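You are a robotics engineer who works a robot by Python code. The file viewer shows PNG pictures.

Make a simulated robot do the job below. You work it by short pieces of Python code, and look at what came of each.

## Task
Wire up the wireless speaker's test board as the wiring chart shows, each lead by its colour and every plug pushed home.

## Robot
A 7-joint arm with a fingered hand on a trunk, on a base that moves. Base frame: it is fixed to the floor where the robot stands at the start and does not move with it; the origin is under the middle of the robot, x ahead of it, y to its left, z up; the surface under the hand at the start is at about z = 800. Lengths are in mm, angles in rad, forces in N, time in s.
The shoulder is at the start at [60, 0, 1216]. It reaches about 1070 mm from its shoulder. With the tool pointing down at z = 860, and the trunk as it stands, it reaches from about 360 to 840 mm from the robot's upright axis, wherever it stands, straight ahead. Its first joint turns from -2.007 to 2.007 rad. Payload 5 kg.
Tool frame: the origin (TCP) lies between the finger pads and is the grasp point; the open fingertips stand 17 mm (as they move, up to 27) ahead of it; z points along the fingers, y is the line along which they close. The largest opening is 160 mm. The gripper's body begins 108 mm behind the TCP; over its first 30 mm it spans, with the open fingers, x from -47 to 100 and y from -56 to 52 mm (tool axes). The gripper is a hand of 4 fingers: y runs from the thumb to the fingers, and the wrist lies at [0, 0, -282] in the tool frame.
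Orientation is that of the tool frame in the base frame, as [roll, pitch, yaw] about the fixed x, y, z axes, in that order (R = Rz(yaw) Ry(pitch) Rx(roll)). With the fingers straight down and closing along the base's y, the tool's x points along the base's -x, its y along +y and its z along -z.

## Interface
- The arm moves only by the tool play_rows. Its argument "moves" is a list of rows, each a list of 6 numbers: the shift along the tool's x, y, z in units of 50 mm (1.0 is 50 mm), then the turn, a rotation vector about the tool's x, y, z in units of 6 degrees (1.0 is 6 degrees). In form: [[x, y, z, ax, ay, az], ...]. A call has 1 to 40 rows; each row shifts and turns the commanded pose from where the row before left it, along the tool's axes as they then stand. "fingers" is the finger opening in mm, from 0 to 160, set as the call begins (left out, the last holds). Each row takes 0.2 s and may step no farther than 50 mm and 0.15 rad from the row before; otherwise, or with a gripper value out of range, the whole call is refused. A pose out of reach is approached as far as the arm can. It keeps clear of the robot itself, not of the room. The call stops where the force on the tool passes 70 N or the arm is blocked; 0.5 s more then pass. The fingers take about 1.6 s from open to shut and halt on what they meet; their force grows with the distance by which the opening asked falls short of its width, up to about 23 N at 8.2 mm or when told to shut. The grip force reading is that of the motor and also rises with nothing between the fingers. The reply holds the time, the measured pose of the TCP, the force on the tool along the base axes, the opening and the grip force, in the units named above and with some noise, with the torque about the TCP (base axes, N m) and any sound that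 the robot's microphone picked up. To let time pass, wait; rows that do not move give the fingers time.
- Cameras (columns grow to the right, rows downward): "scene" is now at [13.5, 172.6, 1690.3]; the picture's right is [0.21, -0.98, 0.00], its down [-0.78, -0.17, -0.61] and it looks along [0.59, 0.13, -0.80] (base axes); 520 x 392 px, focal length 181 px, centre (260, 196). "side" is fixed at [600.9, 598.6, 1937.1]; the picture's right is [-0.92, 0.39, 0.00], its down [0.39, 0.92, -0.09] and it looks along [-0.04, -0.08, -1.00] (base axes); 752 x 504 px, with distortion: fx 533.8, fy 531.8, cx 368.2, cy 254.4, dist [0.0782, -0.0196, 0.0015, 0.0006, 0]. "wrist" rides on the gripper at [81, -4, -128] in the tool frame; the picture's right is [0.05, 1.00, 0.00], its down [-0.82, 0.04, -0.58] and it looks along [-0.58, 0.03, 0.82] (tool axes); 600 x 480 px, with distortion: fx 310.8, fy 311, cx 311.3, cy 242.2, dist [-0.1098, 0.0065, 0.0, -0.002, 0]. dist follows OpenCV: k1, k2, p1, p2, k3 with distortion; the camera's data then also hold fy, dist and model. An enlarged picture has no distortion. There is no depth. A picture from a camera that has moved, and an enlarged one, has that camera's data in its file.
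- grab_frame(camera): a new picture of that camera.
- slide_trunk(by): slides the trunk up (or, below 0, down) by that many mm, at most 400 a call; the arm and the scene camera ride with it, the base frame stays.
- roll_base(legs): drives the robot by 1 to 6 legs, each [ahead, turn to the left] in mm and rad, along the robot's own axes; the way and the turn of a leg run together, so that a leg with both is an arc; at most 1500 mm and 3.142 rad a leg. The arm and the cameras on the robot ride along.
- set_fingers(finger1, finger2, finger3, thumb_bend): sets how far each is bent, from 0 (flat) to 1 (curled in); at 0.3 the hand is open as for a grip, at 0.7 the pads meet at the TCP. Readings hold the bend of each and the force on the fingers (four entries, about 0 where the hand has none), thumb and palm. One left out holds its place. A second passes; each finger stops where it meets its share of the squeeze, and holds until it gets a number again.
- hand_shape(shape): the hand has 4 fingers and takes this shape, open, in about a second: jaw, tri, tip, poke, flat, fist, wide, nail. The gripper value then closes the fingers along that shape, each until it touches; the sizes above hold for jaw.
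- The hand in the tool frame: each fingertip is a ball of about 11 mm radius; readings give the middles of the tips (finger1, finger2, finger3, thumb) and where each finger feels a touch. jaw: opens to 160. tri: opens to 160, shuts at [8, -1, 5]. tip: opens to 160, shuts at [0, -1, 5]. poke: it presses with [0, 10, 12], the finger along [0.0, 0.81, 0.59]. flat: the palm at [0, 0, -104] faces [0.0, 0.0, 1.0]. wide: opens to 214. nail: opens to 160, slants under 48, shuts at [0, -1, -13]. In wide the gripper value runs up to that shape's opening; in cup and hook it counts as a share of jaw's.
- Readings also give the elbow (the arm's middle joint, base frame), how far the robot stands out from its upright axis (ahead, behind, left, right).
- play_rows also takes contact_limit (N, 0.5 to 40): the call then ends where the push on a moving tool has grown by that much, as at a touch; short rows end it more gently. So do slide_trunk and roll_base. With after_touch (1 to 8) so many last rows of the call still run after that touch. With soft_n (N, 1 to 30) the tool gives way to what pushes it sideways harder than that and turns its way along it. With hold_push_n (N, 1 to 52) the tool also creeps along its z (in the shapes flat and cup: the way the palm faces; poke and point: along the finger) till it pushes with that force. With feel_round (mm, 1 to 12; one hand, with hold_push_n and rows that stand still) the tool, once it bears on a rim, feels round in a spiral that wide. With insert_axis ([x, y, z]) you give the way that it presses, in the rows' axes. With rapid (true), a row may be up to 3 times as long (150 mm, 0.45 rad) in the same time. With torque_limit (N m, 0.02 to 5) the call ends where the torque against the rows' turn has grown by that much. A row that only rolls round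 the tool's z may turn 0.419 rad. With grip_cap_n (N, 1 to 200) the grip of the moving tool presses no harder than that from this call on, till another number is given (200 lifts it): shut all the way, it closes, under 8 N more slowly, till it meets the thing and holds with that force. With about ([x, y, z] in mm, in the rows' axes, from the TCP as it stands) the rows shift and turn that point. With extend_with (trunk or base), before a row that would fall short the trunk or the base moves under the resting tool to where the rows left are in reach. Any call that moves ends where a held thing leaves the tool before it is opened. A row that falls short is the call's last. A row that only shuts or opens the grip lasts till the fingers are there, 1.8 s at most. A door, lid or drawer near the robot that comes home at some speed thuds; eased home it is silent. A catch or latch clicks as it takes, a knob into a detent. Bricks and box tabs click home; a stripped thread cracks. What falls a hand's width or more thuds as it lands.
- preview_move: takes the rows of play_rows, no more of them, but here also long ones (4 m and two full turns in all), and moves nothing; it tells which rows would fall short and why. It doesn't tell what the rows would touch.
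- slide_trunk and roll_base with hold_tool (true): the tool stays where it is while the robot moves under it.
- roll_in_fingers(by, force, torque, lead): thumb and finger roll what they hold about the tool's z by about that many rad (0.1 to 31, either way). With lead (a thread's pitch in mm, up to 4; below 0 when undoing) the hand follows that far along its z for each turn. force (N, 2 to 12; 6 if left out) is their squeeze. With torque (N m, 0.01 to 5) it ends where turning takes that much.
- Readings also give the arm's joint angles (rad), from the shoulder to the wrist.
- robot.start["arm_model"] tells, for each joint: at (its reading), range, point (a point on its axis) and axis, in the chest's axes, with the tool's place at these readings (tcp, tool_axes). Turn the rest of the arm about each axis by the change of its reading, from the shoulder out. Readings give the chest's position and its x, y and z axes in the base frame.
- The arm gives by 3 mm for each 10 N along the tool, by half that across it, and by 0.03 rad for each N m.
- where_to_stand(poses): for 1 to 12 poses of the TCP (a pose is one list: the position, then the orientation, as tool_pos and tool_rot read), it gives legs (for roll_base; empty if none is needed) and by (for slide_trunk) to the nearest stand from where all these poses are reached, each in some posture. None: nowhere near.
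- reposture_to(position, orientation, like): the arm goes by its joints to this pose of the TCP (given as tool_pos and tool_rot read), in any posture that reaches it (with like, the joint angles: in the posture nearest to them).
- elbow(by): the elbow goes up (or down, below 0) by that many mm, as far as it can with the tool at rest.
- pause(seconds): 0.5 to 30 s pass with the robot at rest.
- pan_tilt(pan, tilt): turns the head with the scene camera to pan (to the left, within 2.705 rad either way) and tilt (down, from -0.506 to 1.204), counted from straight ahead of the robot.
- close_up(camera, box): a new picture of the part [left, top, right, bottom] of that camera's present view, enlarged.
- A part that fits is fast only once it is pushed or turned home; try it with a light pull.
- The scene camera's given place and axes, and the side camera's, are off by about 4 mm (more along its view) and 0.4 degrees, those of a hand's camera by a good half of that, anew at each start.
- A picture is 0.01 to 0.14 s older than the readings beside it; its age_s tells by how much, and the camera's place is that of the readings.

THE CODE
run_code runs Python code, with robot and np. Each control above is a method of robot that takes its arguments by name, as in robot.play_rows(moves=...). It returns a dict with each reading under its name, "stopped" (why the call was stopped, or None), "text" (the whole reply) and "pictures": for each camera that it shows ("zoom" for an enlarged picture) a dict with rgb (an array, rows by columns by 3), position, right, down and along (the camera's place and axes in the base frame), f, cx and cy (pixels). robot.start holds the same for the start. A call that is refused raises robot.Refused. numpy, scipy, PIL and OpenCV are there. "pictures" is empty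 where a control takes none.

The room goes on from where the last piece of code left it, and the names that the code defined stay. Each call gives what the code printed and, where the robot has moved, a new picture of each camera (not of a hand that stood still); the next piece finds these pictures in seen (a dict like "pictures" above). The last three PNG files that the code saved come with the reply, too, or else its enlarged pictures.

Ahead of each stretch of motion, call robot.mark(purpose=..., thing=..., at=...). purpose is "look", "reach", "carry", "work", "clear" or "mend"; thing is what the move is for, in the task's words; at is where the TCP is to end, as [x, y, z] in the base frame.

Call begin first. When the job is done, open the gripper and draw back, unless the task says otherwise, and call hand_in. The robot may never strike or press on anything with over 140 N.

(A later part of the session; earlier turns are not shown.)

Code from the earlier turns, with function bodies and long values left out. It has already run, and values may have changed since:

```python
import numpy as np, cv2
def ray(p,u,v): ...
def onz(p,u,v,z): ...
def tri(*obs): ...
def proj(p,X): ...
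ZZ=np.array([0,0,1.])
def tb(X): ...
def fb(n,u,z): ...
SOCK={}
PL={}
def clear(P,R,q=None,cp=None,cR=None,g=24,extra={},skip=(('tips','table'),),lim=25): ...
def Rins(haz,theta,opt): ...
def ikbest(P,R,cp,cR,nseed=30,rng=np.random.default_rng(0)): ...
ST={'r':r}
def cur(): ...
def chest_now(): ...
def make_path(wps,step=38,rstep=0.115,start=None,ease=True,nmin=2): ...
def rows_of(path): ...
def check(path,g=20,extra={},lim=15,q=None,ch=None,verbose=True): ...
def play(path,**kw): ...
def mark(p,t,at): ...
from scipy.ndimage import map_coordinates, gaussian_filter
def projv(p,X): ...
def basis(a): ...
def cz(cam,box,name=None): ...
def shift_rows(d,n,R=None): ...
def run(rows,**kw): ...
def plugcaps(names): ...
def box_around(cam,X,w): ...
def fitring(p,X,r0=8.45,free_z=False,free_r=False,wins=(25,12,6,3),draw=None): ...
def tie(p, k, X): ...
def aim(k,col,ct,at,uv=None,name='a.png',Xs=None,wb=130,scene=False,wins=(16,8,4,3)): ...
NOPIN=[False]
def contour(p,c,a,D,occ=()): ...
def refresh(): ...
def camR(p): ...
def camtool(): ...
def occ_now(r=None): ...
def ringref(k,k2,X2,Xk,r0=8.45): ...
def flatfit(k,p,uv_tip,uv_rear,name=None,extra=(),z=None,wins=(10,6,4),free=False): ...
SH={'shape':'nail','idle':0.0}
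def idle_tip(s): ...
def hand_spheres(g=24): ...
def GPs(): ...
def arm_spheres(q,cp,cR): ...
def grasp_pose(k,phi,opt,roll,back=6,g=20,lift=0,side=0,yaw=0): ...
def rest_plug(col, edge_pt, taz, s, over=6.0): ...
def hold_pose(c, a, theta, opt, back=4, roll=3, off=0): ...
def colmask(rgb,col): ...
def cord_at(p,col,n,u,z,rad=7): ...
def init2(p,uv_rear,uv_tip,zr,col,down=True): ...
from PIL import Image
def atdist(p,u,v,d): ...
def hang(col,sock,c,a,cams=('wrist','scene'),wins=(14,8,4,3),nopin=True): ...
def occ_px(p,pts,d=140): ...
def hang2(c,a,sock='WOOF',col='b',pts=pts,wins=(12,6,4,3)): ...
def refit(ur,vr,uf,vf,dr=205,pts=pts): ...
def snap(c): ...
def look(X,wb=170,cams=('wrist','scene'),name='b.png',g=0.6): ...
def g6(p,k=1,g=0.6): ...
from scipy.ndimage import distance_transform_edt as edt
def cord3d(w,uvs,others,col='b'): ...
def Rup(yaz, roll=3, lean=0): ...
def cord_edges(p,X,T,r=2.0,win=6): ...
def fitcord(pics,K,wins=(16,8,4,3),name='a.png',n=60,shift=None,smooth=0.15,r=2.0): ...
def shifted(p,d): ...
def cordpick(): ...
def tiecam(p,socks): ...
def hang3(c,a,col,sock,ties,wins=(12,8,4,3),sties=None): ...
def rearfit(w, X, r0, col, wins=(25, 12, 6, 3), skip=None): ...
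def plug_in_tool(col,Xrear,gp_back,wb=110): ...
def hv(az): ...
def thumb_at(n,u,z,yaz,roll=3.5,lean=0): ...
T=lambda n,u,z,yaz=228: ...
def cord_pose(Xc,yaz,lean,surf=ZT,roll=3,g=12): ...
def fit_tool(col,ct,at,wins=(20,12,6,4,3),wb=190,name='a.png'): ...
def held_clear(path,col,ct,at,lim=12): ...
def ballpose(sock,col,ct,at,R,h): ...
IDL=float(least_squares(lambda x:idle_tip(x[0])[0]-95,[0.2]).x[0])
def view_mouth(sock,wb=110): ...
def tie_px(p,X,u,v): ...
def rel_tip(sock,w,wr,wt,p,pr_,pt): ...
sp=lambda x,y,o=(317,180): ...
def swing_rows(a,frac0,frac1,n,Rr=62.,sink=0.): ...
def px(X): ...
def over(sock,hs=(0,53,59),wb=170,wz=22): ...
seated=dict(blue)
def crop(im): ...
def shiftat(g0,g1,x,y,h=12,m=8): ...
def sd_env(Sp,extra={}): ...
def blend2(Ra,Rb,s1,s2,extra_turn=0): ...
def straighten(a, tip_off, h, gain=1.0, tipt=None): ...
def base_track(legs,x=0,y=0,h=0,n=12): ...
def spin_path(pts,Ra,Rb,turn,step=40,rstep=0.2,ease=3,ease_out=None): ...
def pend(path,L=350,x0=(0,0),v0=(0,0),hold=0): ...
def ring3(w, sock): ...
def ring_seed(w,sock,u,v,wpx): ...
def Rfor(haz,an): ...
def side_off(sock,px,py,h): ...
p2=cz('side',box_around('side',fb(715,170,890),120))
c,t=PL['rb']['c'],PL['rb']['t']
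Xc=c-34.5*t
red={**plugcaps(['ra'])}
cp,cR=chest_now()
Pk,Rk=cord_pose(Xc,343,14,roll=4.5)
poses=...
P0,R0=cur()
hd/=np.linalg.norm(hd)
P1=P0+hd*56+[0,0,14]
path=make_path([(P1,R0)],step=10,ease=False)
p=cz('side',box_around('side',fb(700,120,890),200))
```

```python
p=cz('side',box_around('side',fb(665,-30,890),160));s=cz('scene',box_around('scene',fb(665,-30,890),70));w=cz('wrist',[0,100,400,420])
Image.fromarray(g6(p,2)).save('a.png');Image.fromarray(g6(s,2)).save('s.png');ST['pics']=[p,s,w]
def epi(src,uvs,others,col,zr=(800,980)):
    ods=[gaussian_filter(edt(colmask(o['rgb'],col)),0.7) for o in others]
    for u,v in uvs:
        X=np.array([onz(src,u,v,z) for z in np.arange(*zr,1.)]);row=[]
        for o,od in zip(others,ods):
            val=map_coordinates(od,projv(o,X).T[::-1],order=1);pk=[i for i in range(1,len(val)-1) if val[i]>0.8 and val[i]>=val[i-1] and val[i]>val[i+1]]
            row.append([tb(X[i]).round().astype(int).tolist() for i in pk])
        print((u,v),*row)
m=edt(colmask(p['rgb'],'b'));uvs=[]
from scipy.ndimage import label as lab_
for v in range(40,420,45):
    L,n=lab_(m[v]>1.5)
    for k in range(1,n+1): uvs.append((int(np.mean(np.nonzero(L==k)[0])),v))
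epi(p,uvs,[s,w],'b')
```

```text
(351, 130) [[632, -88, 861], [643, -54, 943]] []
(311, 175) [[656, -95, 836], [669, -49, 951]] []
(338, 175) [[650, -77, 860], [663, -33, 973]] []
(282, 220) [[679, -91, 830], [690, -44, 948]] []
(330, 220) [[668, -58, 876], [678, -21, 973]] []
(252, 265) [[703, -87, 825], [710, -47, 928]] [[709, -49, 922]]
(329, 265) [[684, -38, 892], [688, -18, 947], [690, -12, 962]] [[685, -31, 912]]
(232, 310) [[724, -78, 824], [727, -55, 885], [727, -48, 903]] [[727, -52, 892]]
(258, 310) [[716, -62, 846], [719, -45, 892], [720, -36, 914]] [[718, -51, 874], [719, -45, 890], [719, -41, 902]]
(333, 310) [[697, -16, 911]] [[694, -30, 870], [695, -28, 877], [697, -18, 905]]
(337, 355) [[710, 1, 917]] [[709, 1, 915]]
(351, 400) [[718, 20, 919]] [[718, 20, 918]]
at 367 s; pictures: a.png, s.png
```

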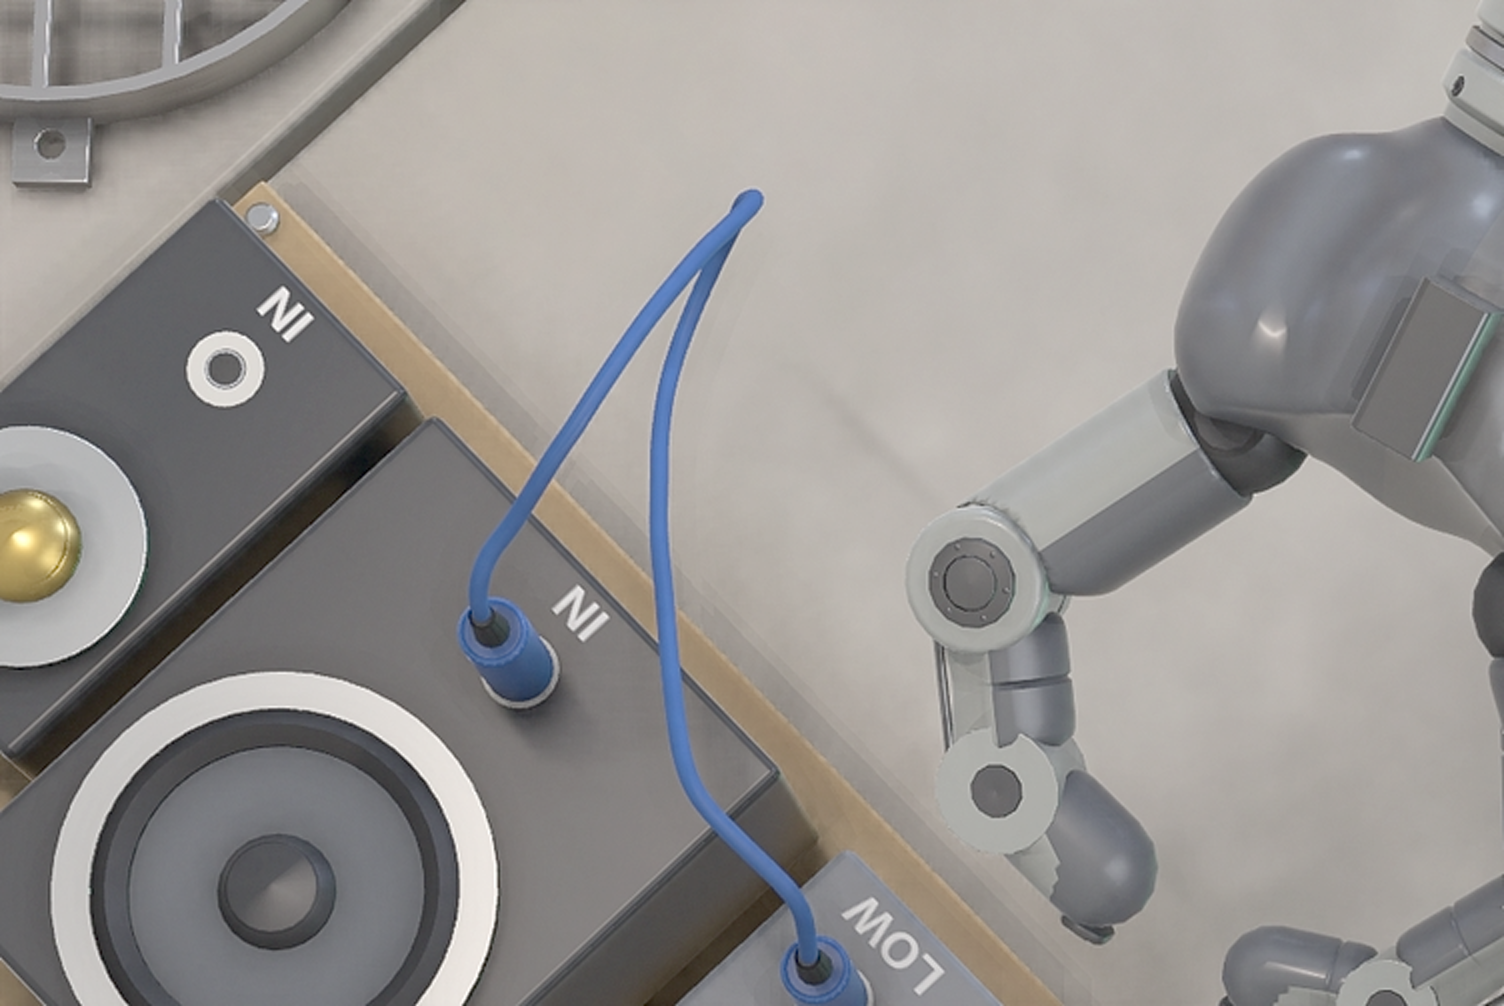

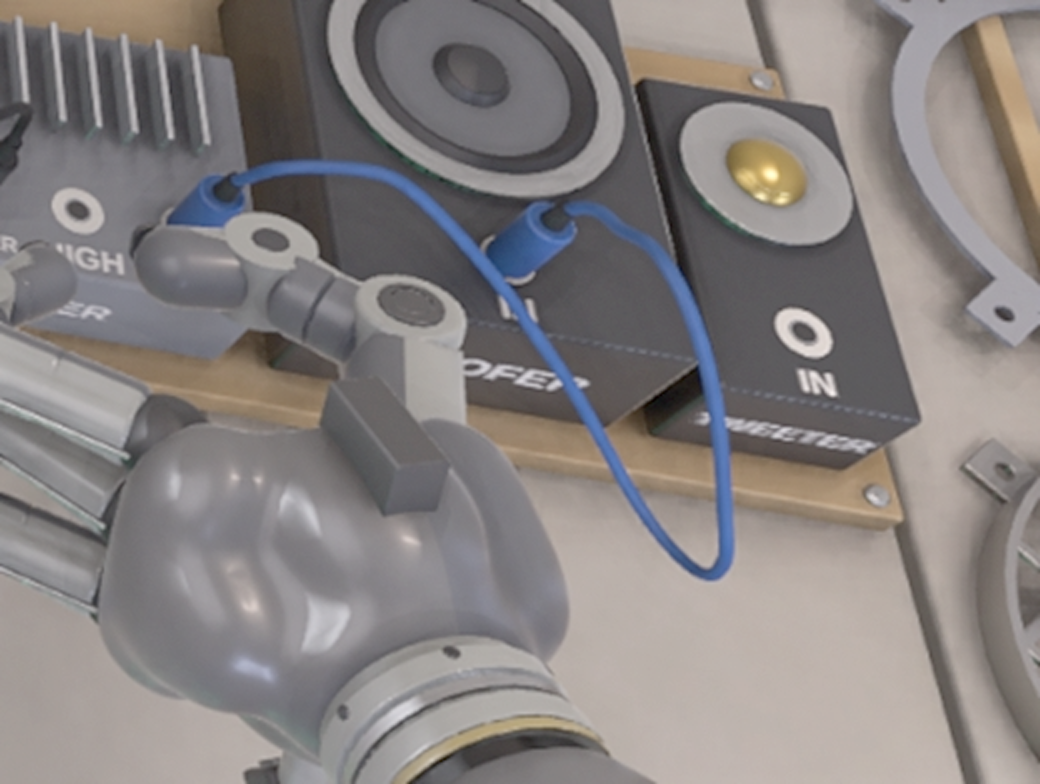

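```python
for k in('bl1','bl2','bl3','bl4'): seated.pop(k)
bl=[(724.4,-44.7,905),(690,-45,948),(643,-54,945),(617,-75,900),(635,-86,858),(697,-16,911),(718,20,919),(724.4,51.9,895)]
for i in range(len(bl)-1): seated['bl%d'%i]=(bl[i],bl[i+1],3)
seated['k3']=((724.4,124.2,895),(700,160,950),3);seated['k4']=((700,160,950),(685,195,910),3)
SH['idle']=0;cp,cR=chest_now();P0,R0=cur()
Xc=PL['rb']['c']-36.5*PL['rb']['t'];Xc[2]=804.5;Pk,Rk=cord_pose(Xc+fb(-1,-3,0),342,14,roll=4.5)
pts=[(0,0,P0),(0.2,0.12,fb(668,78,975)),(0.55,0.35,fb(712,105,1045)),(0.85,0.7,fb(765,250,1050)),(0.97,0.93,fb(778,415,970)),(1,1,fb(785,458,880)),(1,1,Pk+fb(-2,0,30))]
path=spin_path(pts,R0,Rk,0,step=36,rstep=0.125);q=check(path,g=16,extra={**seated,**red},lim=26)
print(tb(path[len(path)//2][1][:,1]))
print(robot.preview_move(moves=rows_of(path))['text'])
```

```text
rows 30 q end [-0.24  0.98  0.34  1.62 -0.99  0.97  1.07] 
 near: [(13.8, 30, ('f1', 'wall'))]
[0.8  0.58 0.15]
every row is in reach
fingertips at the last pose, as now bent (base frame): [[697.0, 752.0, 848.0], [593.0, 717.0, 845.0], [698.0, 694.0, 863.0], [551.0, 716.0, 844.0]]
at 367 s; pictures: scene, wrist, side
```

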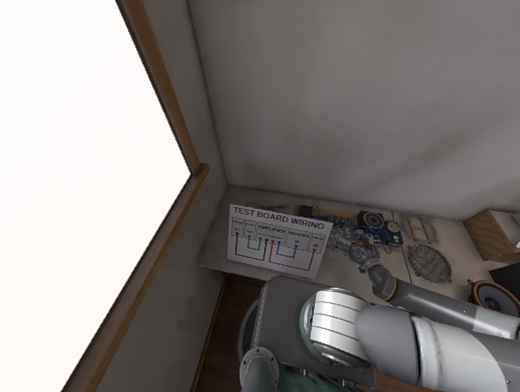

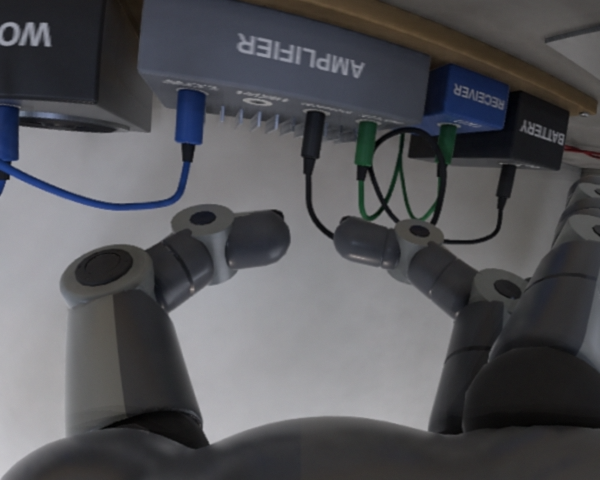

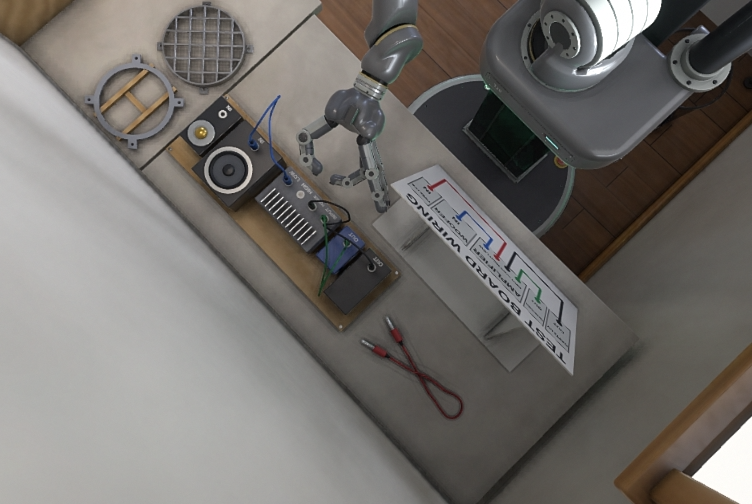

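```python
mark('reach','red lead, front plug',Pk)
r=play(path,fingers=13)
c,t=PL['rb']['c'],PL['rb']['t']
w=cz('wrist',box_around('wrist',Xc+t*30,260));Image.fromarray(g6(w,2)).save('b.png');ST['pics']=[w]
print([proj(w,c+s_*t) for s_ in(44,-14)])
```

```text
t 373.3 stop None | pos [789.73 463.39 830.3 ] F [ 0.28 -0.11  0.5 ] M [0.04, 0.0, 0.0] gap 12.5 gf 0.1 [0.1, 0.0, 0.0, 0.0, 0.1, 0.0]
  tips [[30.0, 124.6, -14.9], [0.1, 16.2, -12.2], [-29.9, 124.6, -15.1], [-0.2, -18.8, -14.4]] q [-0.154, 1.009, 0.452, 1.625, -1.114, 1.033, 1.112] chest z 1218.0
   ["joints allow a turn about the tool's z of: [3.491, -4.189]"]
  err [-0.19 -3.05 -0.38] [-0.09  0.34  0.23]
[array([299.68, 354.12]), array([298.16, 226.85])]
at 373 s; pictures: scene, wrist, side, b.png
```

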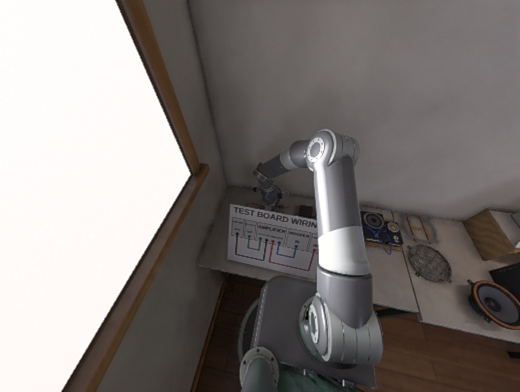

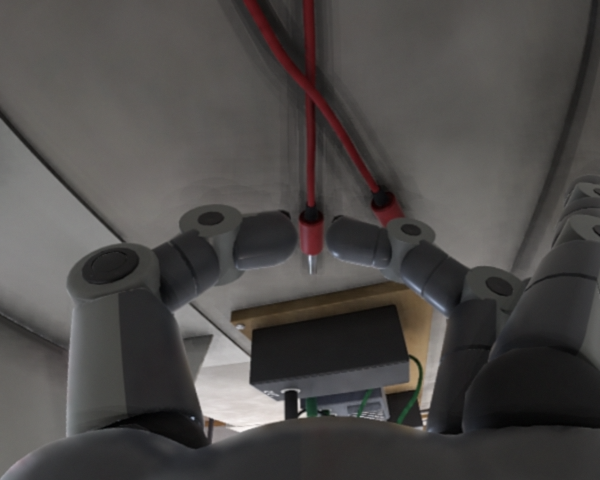

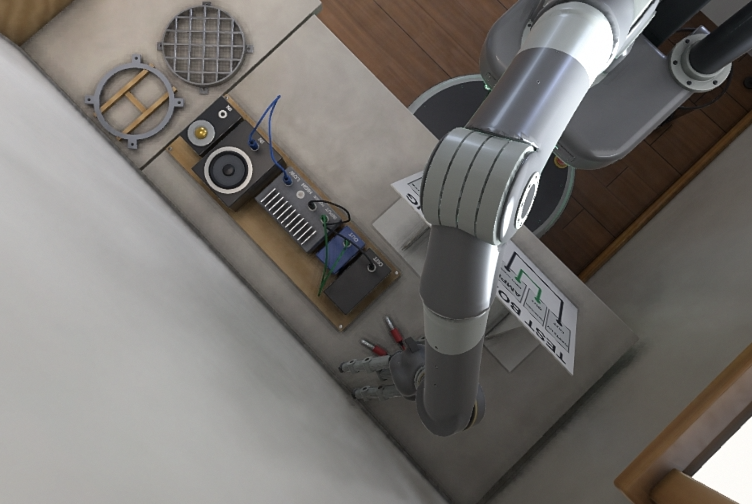

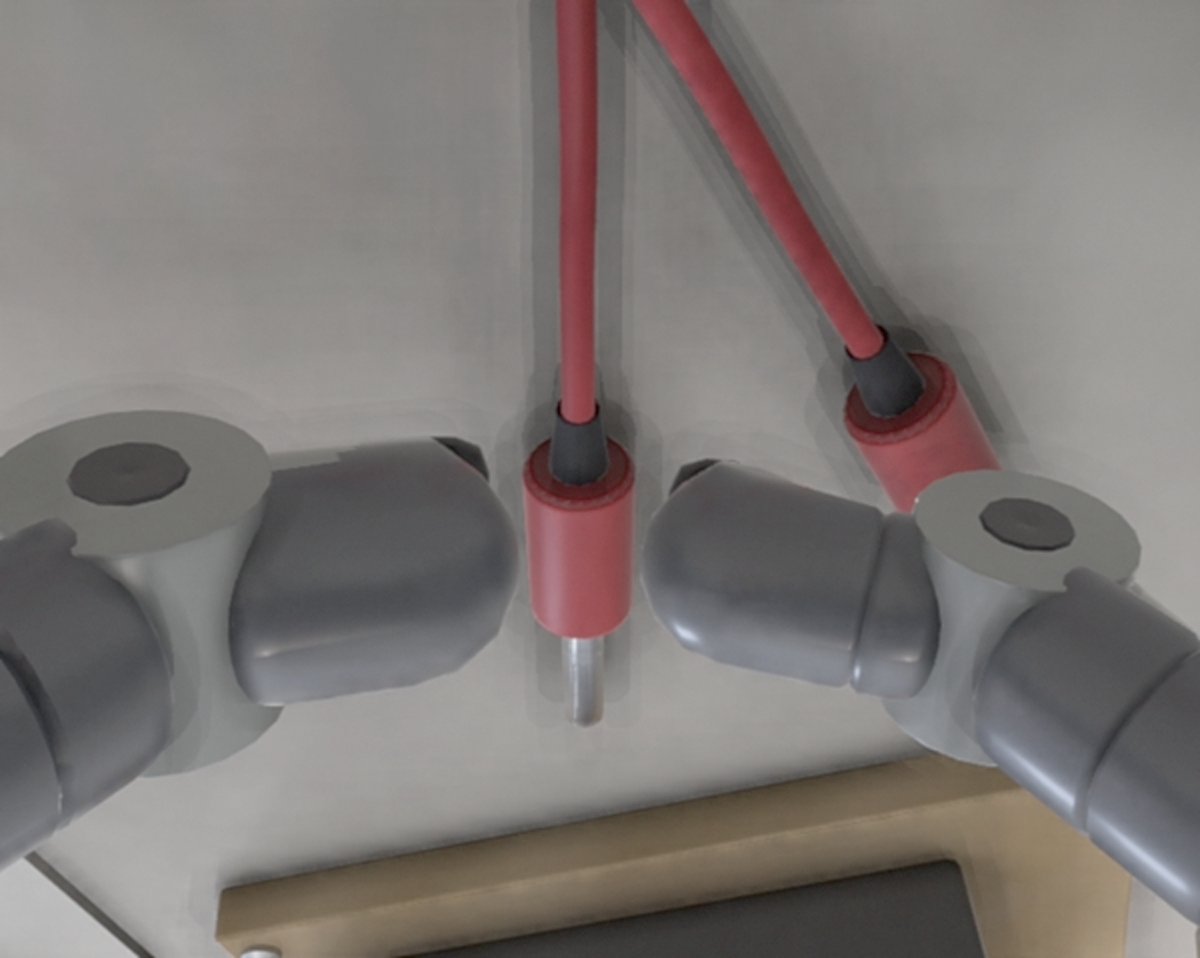

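```python
w=ST['pics'][0];NOPIN[0]=False
flatfit('rb',w,(292.5,358),(289.5,236),name='a.png',free=True)
c,t=PL['rb']['c'],PL['rb']['t'];Pc,Rc=camtool();P,R=cur();print('camtool-tool',tb(Pc-P))
ra_rear=onz(w,449.5,199,c[2]);ra_sl=onz(w,433.5,171.5,c[2]);print(tb(ra_rear),tb(ra_sl),'side said',tb(PL['ra']['c']-14*PL['ra']['t']))
dd=ra_rear-(PL['ra']['c']-14*PL['ra']['t']);PL['ra2']=dict(c=PL['ra']['c']+dd*[1,1,0],t=PL['ra']['t']);red=plugcaps(['ra2'])
for v in(200,180,160,140): X=onz(w,288.5,v,c[2]-1);print(v,tb(X),round((c-24*t-X)@t,1))
for back in(11,13,15):
    X=onz(w,288.5,175,c[2]-1);X=X+t*(((c-24*t-X)@t)-back);Pk,Rk=cord_pose(X,342,14,roll=4.5);print(back,tb(Pk),clear(Pk,Rk,g=12,extra=red,lim=4))
```

```text
fit c [779.54 432.57 805.09] a [-0.241, -0.971, 0.003] r 7.45 n 83 med res 0.20 shift 
rb az 256
camtool-tool [-2.81  2.63  0.47]
[825.36 445.44 805.09] [822.31 455.91 805.09] side said [827.59 448.51 806.1 ]
200 [785.78 456.87 804.09] 1.1
180 [787.49 463.27 804.09] 7.7
160 [789.1  469.31 804.09] 14.0
140 [790.62 475.01 804.09] 19.9
11 [789.72 465.23 800.68] [(1.4, 'dist', 'ra2r'), (2.6, 'dist', 'table'), (2.7, 'knuck', 'ra2'), (2.9, 'knuck', 'table')]
13 [790.2  467.17 800.68] [(2.2, 'dist', 'ra2r'), (2.6, 'dist', 'table'), (2.9, 'knuck', 'table'), (3.7, 'knuck', 'ra2')]
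15 [790.68 469.11 800.68] [(2.6, 'dist', 'table'), (2.9, 'knuck', 'table'), (3.2, 'dist', 'ra2r')]
at 373 s; pictures: a.png
```

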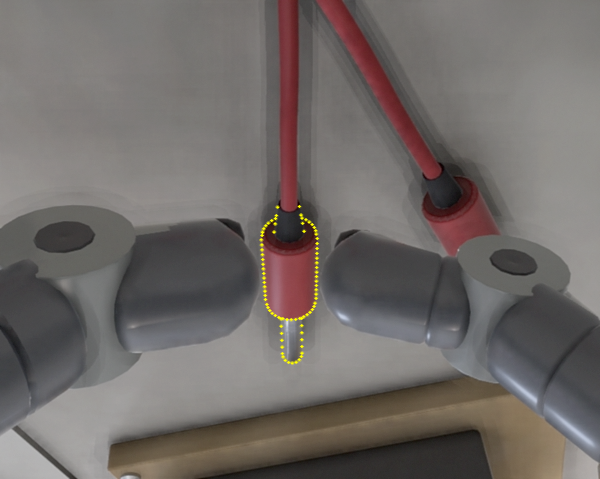

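```python
X=onz(w,288.5,175,c[2]-1);Xc=X+t*(((c-24*t-X)@t)-11.5);Pk,Rk=cord_pose(Xc,342,14,roll=4.5)
d=Pk-Pc;d[2]=Pk[2]-P[2];print(tb(d));dh=d*[1,1,0]
rows=shift_rows(dh*0.6+[0,0,-7],1)+shift_rows(dh*0.4+[0,0,-9],1)+shift_rows([0,0,d[2]+16+4],2)+shift_rows([0,0,-8],5)
r=run(rows,contact_limit=2.5)
w=cz('wrist',box_around('wrist',Xc+t*8,240));Image.fromarray(g6(w,2)).save('b.png')
```

```text
[  2.92  -0.31 -29.62]
t 375.9 stop stopped in row 9: the force on the tool changed by as much as was asked; the commanded pose now lies on the row's line, as far along as the tool got | pos [793.25 466.77 800.2 ] F [ 0.33 -0.55  1.7 ] M [0.04, 0.03, -0.01] gap 12.6 gf 0.1 [0.0, 0.0, 0.0, 0.0, 1.7, 0.0]
  tips [[30.0, 124.6, -14.9], [0.1, 16.2, -12.2], [-29.9, 124.6, -15.1], [-0.2, -18.8, -14.4]] q [-0.162, 1.077, 0.445, 1.583, -1.145, 1.011, 1.14] chest z 1218.1
   ['touch: [-, -, -, [8.5, -20.1, -2.0]]', "joints allow a turn about the tool's z of: [3.316, -4.189]", "stopped in row 9: the force on the tool changed by as much as was asked; the commanded pose now lies on the row's line, as far along as the tool got"]
at 376 s; pictures: scene, wrist, side, b.png
```

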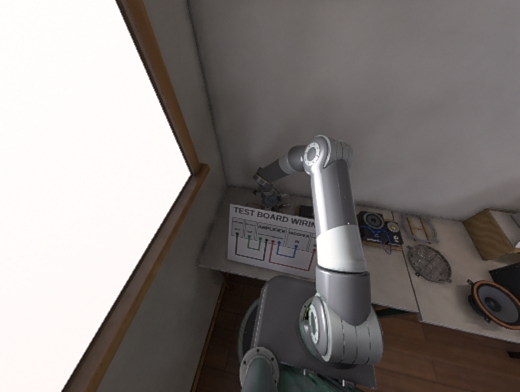

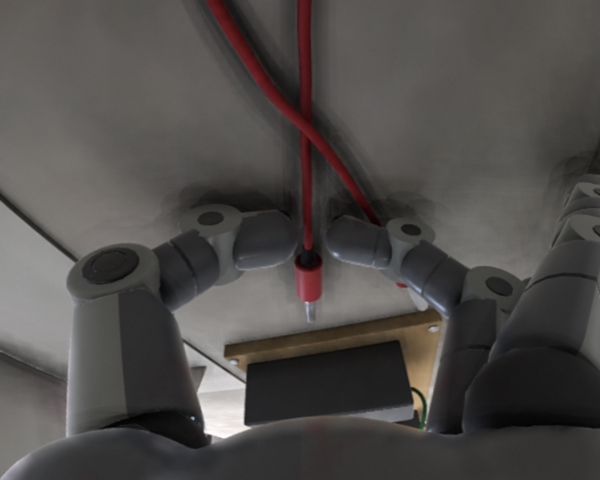

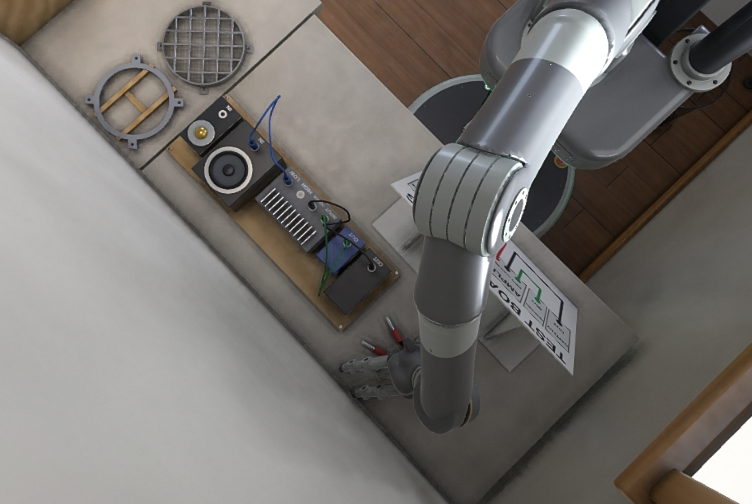

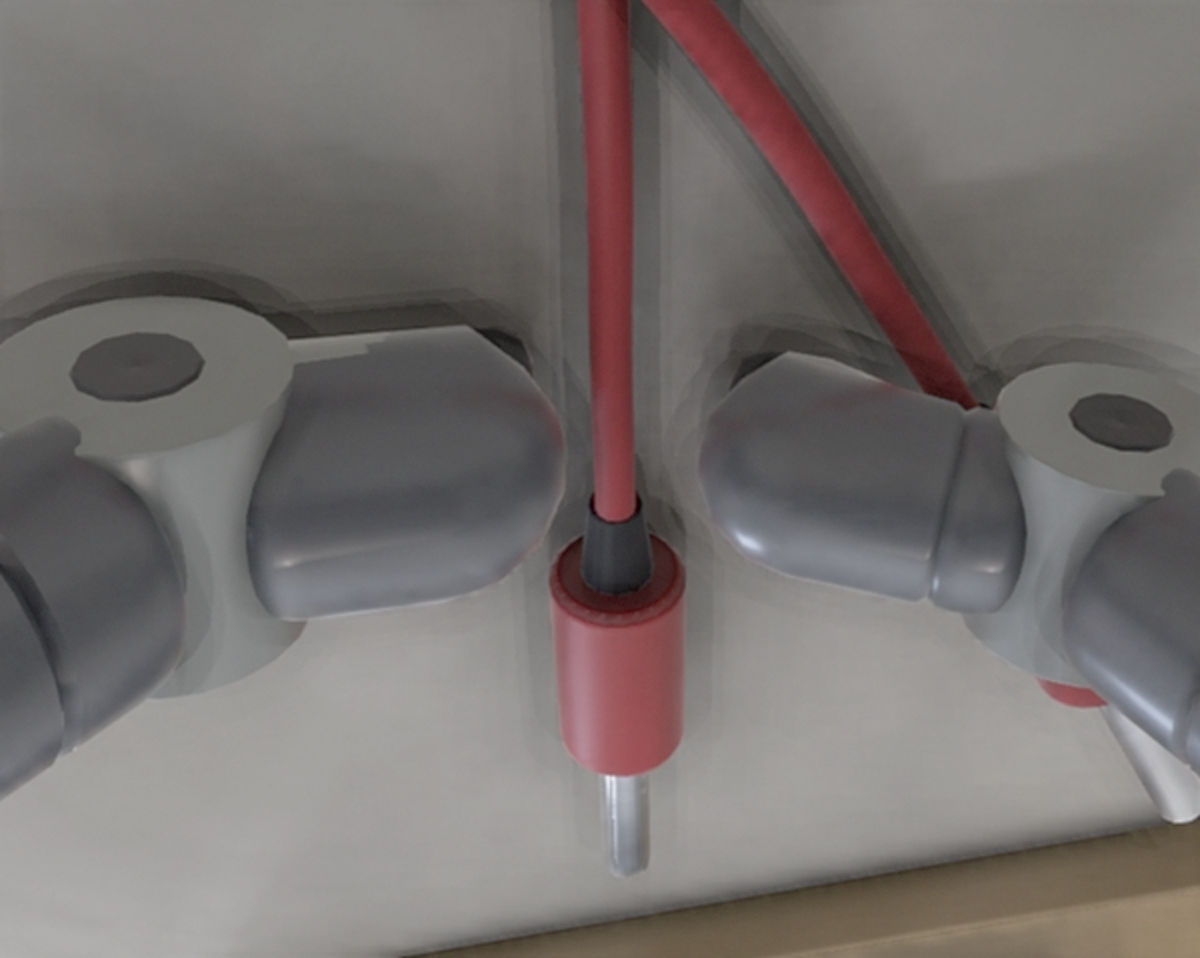

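```python
r=run([[0]*6],fingers=0,grip_cap_n=8,hold_push_n=2)
if not r['stopped']: r=run(shift_rows(fb(-2,4,48),5),grip_cap_n=16)
SH['idle']=IDL
w=cz('wrist',[170,110,450,334]);Image.fromarray(g6(w,2)).save('b.png');ST['pics']=[w]
s=cz('scene',box_around('scene',fb(790,460,830),60));Image.fromarray(g6(s,2,0.5)).save('s.png')
```

```text
t 377.7 stop None | pos [793.49 466.57 800.4 ] F [ 0.73 -0.06  1.4 ] M [0.06, -0.09, -0.02] gap 0.0 gf 5.1 [1.2, 0.0, 0.0, 0.1, 0.0, 0.0]
  tips [[30.9, 115.3, -6.8], [-0.1, 7.9, -11.3], [-29.7, 113.7, -7.0], [-0.1, -12.0, -13.9]] q [-0.162, 1.077, 0.445, 1.585, -1.145, 1.009, 1.141] chest z 1218.1
   ['touch: [[33.3, 113.4, 2.0], -, -, -]', "joints allow a turn about the tool's z of: [3.316, -4.189]"]
t 379.3 stop None | pos [789.98 470.03 848.4 ] F [ 0.83  0.22 -0.5 ] M [0.05, 0.0, -0.04] gap 0.0 gf 6.9 [0.0, 0.0, 0.0, 0.1, 0.1, 0.0]
  tips [[29.7, 95.2, 5.9], [-0.1, 7.9, -11.3], [-29.7, 94.4, 5.2], [-0.1, -12.0, -13.9]] q [-0.152, 0.981, 0.468, 1.623, -1.105, 1.065, 1.089] chest z 1218.1
   ["joints allow a turn about the tool's z of: [3.491, -4.189]"]
at 380 s; pictures: scene, wrist, side, b.png, s.png
```

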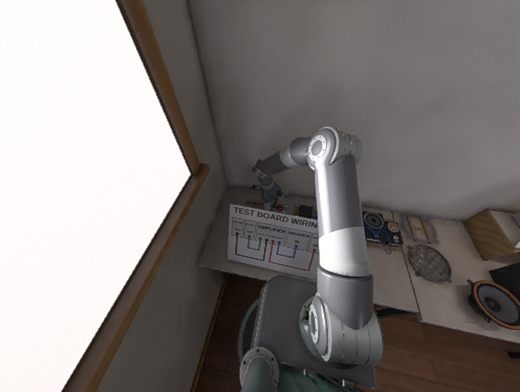

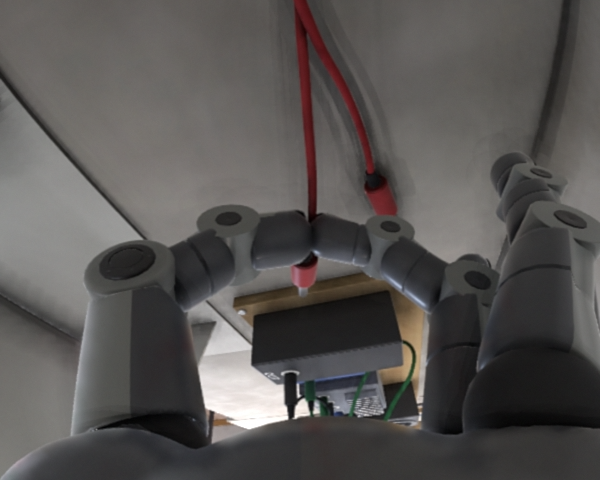

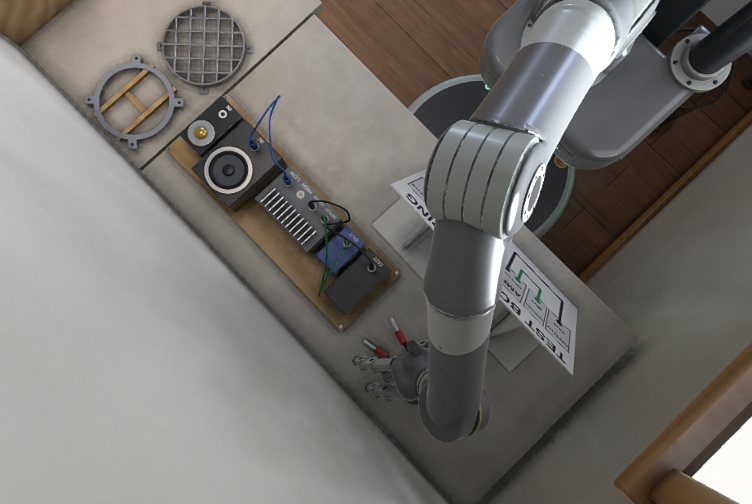

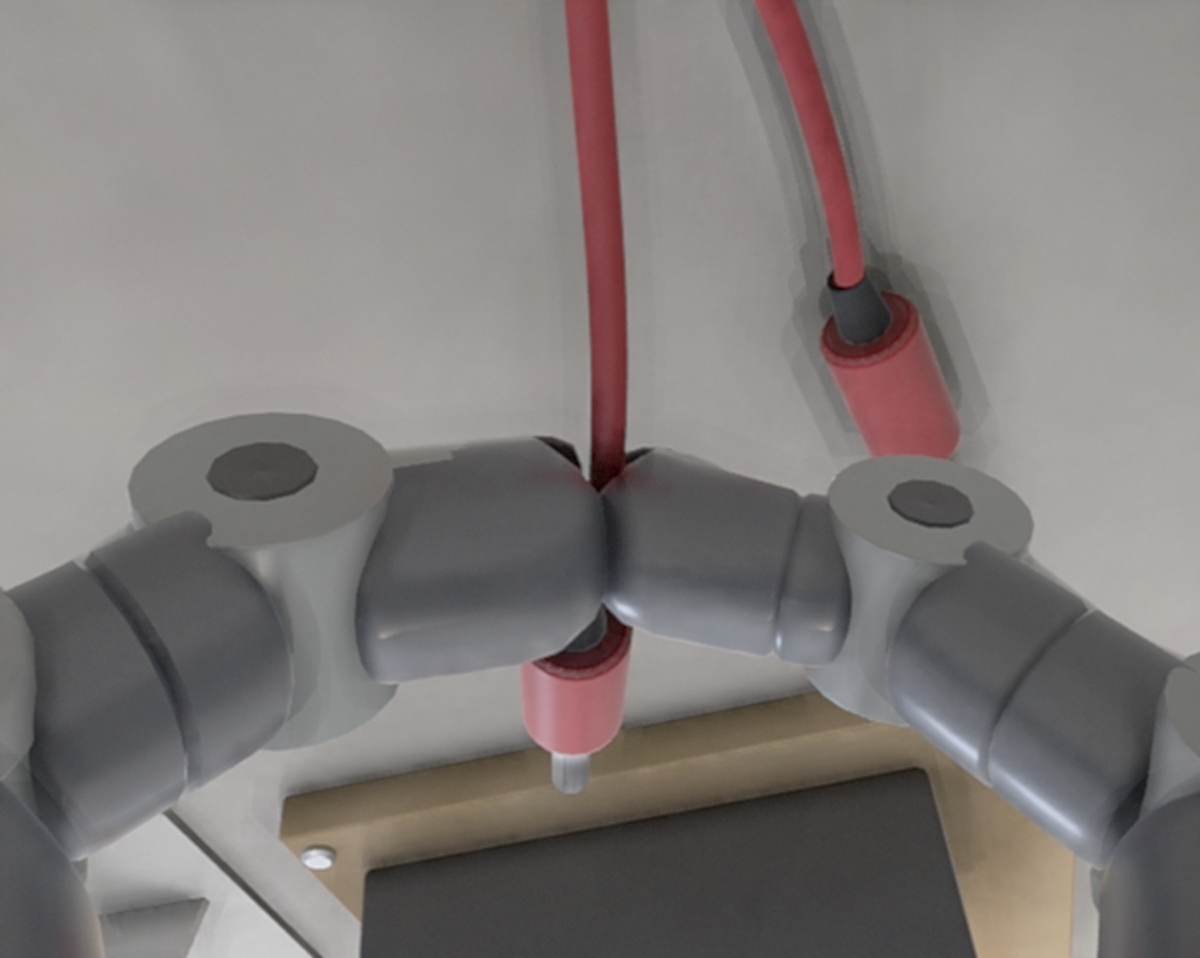

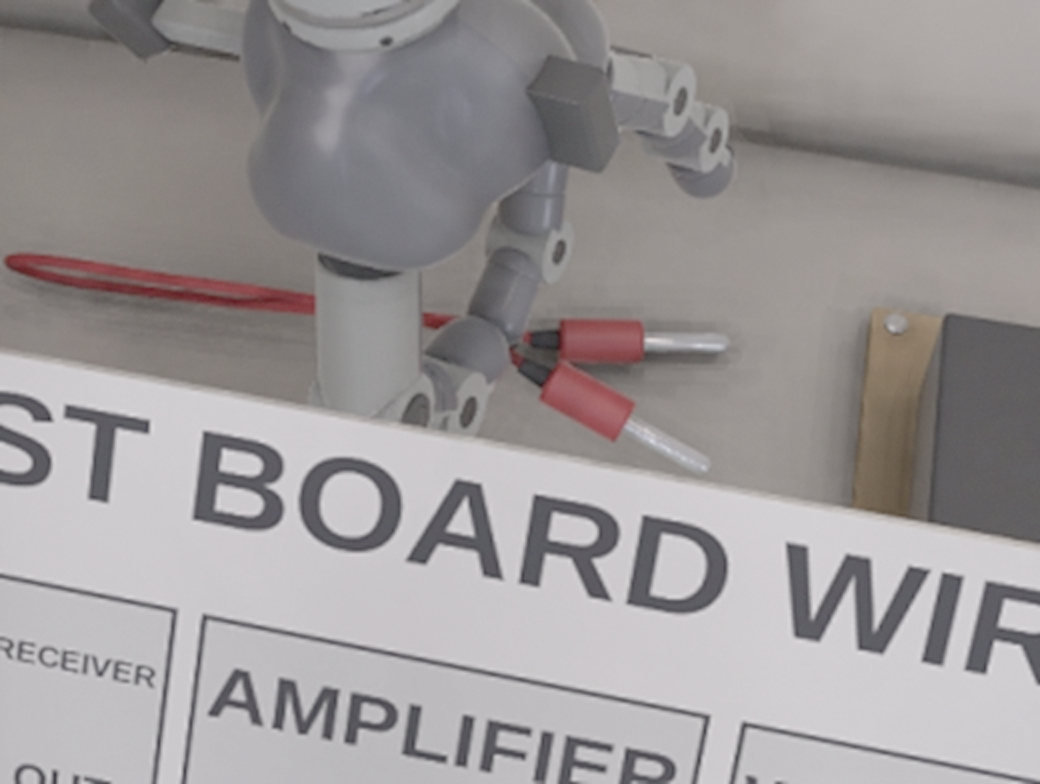

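```python
cp,cR=chest_now();P0,R0=cur();R1=Rup(305,3,8);P1=fb(808,405,1300)
pts=[(0,0,P0),(0.3,0.3,fb(795,480,960)),(0.8,0.8,fb(802,450,1100)),(1,1,fb(808,408,1210)),(1,1,P1)]
path=spin_path(pts,R0,R1,0,step=22,rstep=0.11);q=check(path,g=0,extra=seated,lim=35)
rows=rows_of(path);t_=robot.preview_move(moves=rows)['text'];print(t_)
if t_.startswith('every'):
    mark('carry','red lead to the board',P1)
    r=play(path)
    s=cz('scene',box_around('scene',fb(820,420,1080),150));w=cz('wrist',[120,0,520,320])
    Image.fromarray(g6(s,2,0.5)).save('s.png');Image.fromarray(g6(w,2)).save('b.png');ST['pics']=[w,s]
```

```text
rows 25 q end [ 0.03  0.45  0.51  1.21 -0.98  2.05  0.7 ] 
 near: [(33.4, 0, ('f1', 'table')), (34.6, 20, ('cam', 'wall'))]
every row is in reach
fingertips at the last pose, as now bent (base frame): [[708.0, 632.0, 1296.0], [621.0, 659.0, 1312.0], [674.0, 584.0, 1305.0], [604.0, 671.0, 1314.0]]
t 385.0 stop None | pos [ 807.38  402.38 1300.1 ] F [-0.27 -0.43 -0.6 ] M [-0.02, 0.02, -0.02] gap 0.0 gf 7.1 [0.0, 0.0, 0.1, 0.0, 0.1, 0.1]
  tips [[29.7, 95.2, 5.9], [-0.1, 7.9, -11.3], [-31.2, 94.1, 4.8], [-0.1, -12.0, -13.9]] q [0.024, 0.443, 0.496, 1.21, -0.967, 2.051, 0.702] chest z 1218.8
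   ["joints allow a turn about the tool's z of: [2.443, -3.84]"]
  err [-0.62 -2.62  0.1 ] [ 0.09  0.1  -0.32]
at 386 s; pictures: scene, wrist, side, s.png, b.png
```

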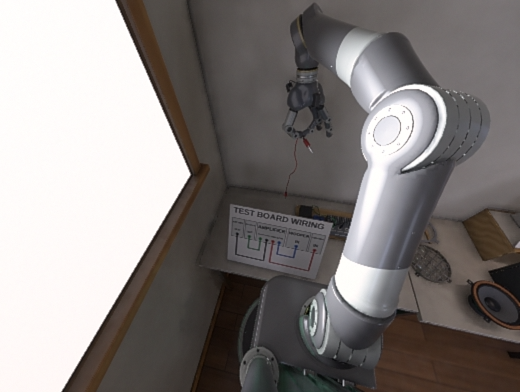

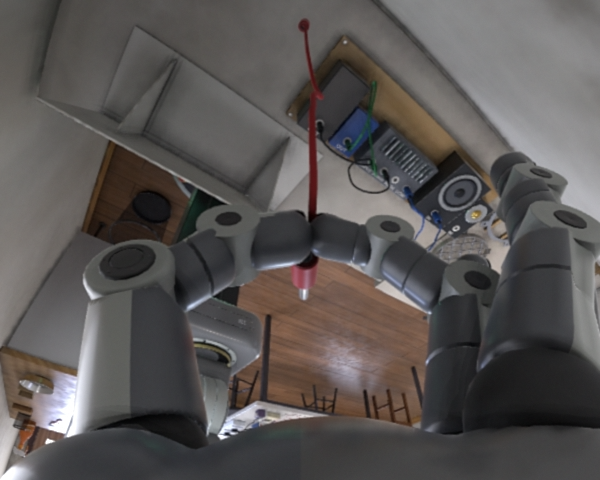

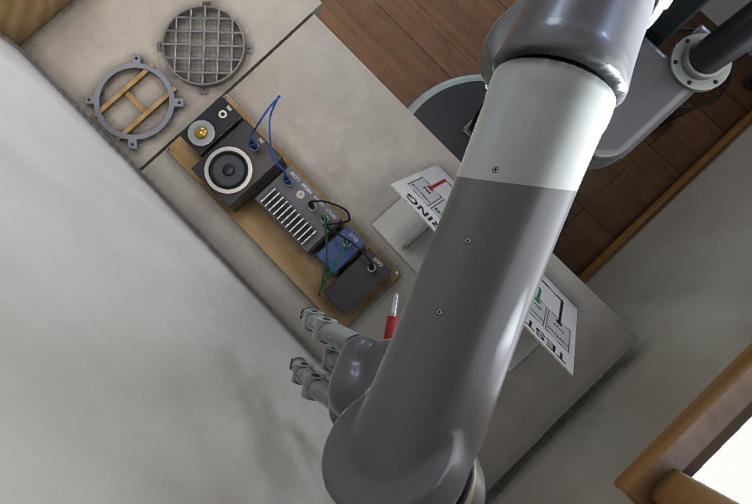

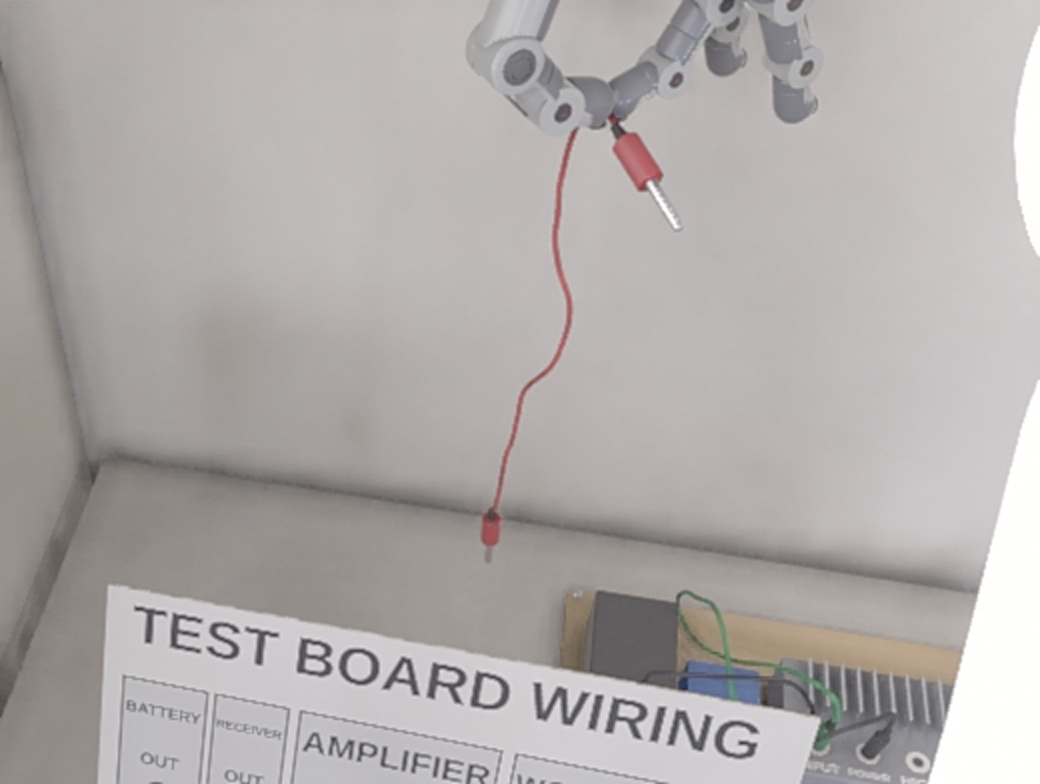

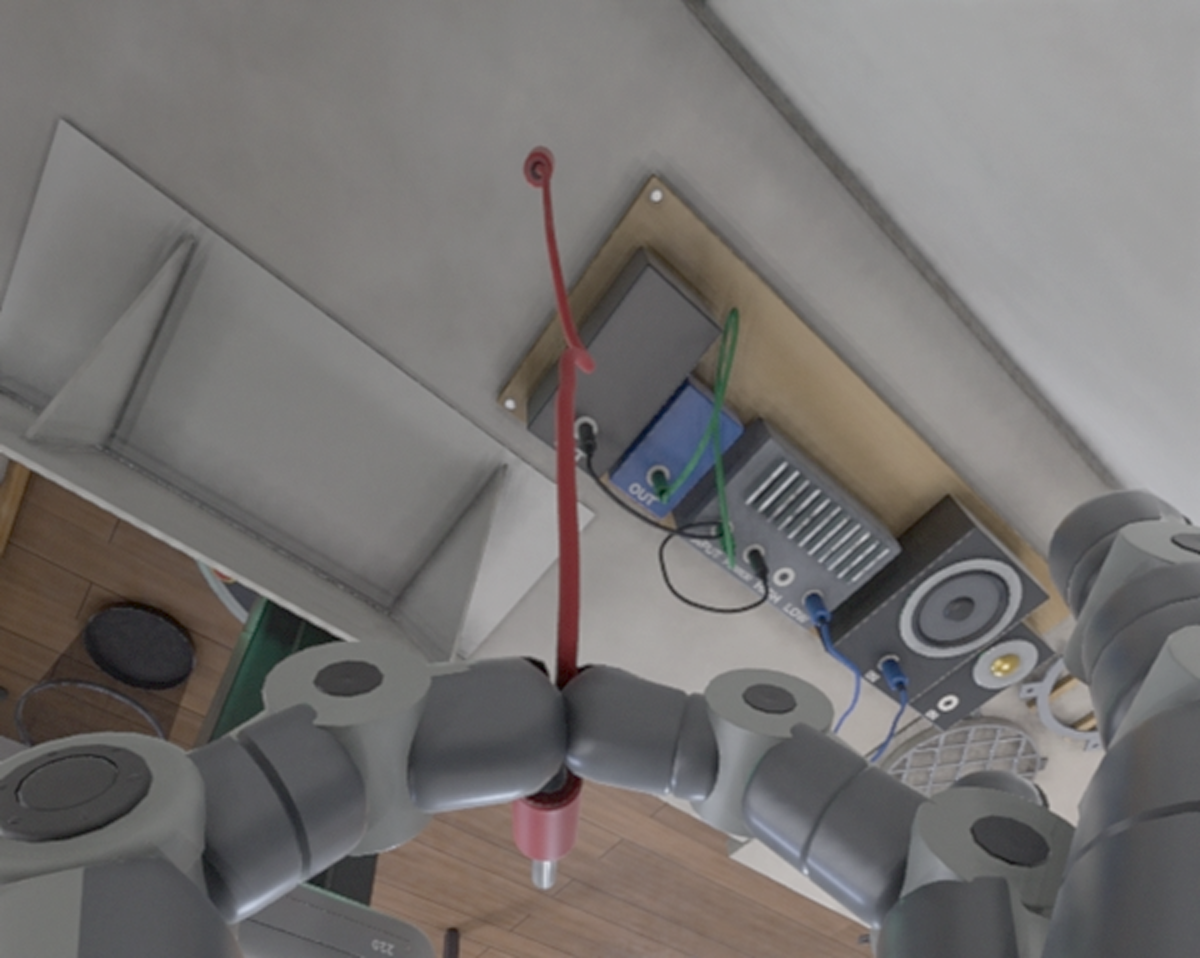

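```python
w,s=ST['pics'];X,e=tri((w,269,84.5),(s,245.5,258));print('rear',tb(X),e)
o,d=ray(w,269,84.5);print('by size',tb(o+d*(w['f']*14.9/14.5)/(d@w['along'])))
P0,R0=cur();print('held tip',[tb(onz(s,339,115,z)) for z in(1250,1265,1280)])
R1=Rup(300,3,10);P1=fb(503,98,1222)
pts=[(0,0,P0),(0.2,0.2,fb(790,335,1385)),(0.5,0.5,fb(735,190,1412)),(0.8,0.8,fb(620,105,1400)),(1,1,fb(522,92,1330)),(1,1,P1)]
path=spin_path(pts,R0,R1,0,step=34,rstep=0.13,ease=6);q=check(path,g=0,extra=seated,lim=35)
o=pend(path,L=390,hold=1.5);print('own swing max',np.linalg.norm(o,axis=1).max(),'end',np.linalg.norm(o[-300:],axis=1).max())
for P,R in path[::3]: print(tb(P+R[:,0]*28-ZZ*422).round(),end='')
print(robot.preview_move(moves=rows_of(path))['text'])
```

```text
rear [828.07 421.55 933.2 ] [1.86, 1.86]
by size [826.35 418.   916.13]
held tip [array([ 792.94,  353.83, 1250.  ]), array([ 773.8 ,  356.81, 1265.  ]), array([ 754.65,  359.78, 1280.  ])]
ik short 19 2.2 [ 0.59 -0.31  0.11  2.02 -0.7   1.79 -0.  ]
ik short 20 7.0 [ 0.59 -0.31  0.09  2.09 -0.67  1.71  0.05]
ik short 21 7.9 [ 0.58 -0.31  0.09  2.16 -0.64  1.63  0.09]
ik short 22 6.4 [ 0.57 -0.31  0.08  2.2  -0.62  1.57  0.13]
ik short 23 4.2 [ 0.56 -0.31  0.08  2.23 -0.6   1.53  0.16]
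ik short 24 2.7 [ 0.56 -0.31  0.08  2.25 -0.6   1.51  0.17]
rows 24 q end [ 0.56 -0.31  0.08  2.25 -0.6   1.51  0.17] 
 near: [(34.7, 0, ('cam', 'wall'))]
own swing max 16.771896129162386 end 13.71677757183285
[830. 418. 874.][827. 400. 908.][811. 344. 961.][780. 246. 983.][722. 165. 984.][634. 117. 971.][549. 106. 909.][529. 108. 833.][527. 112. 795.]every row is in reach
fingertips at the last pose, as now bent (base frame): [[528.0, 232.0, 1217.0], [443.0, 267.0, 1233.0], [490.0, 187.0, 1227.0], [428.0, 280.0, 1235.0]]
at 390 s; pictures: scene, wrist, side
```

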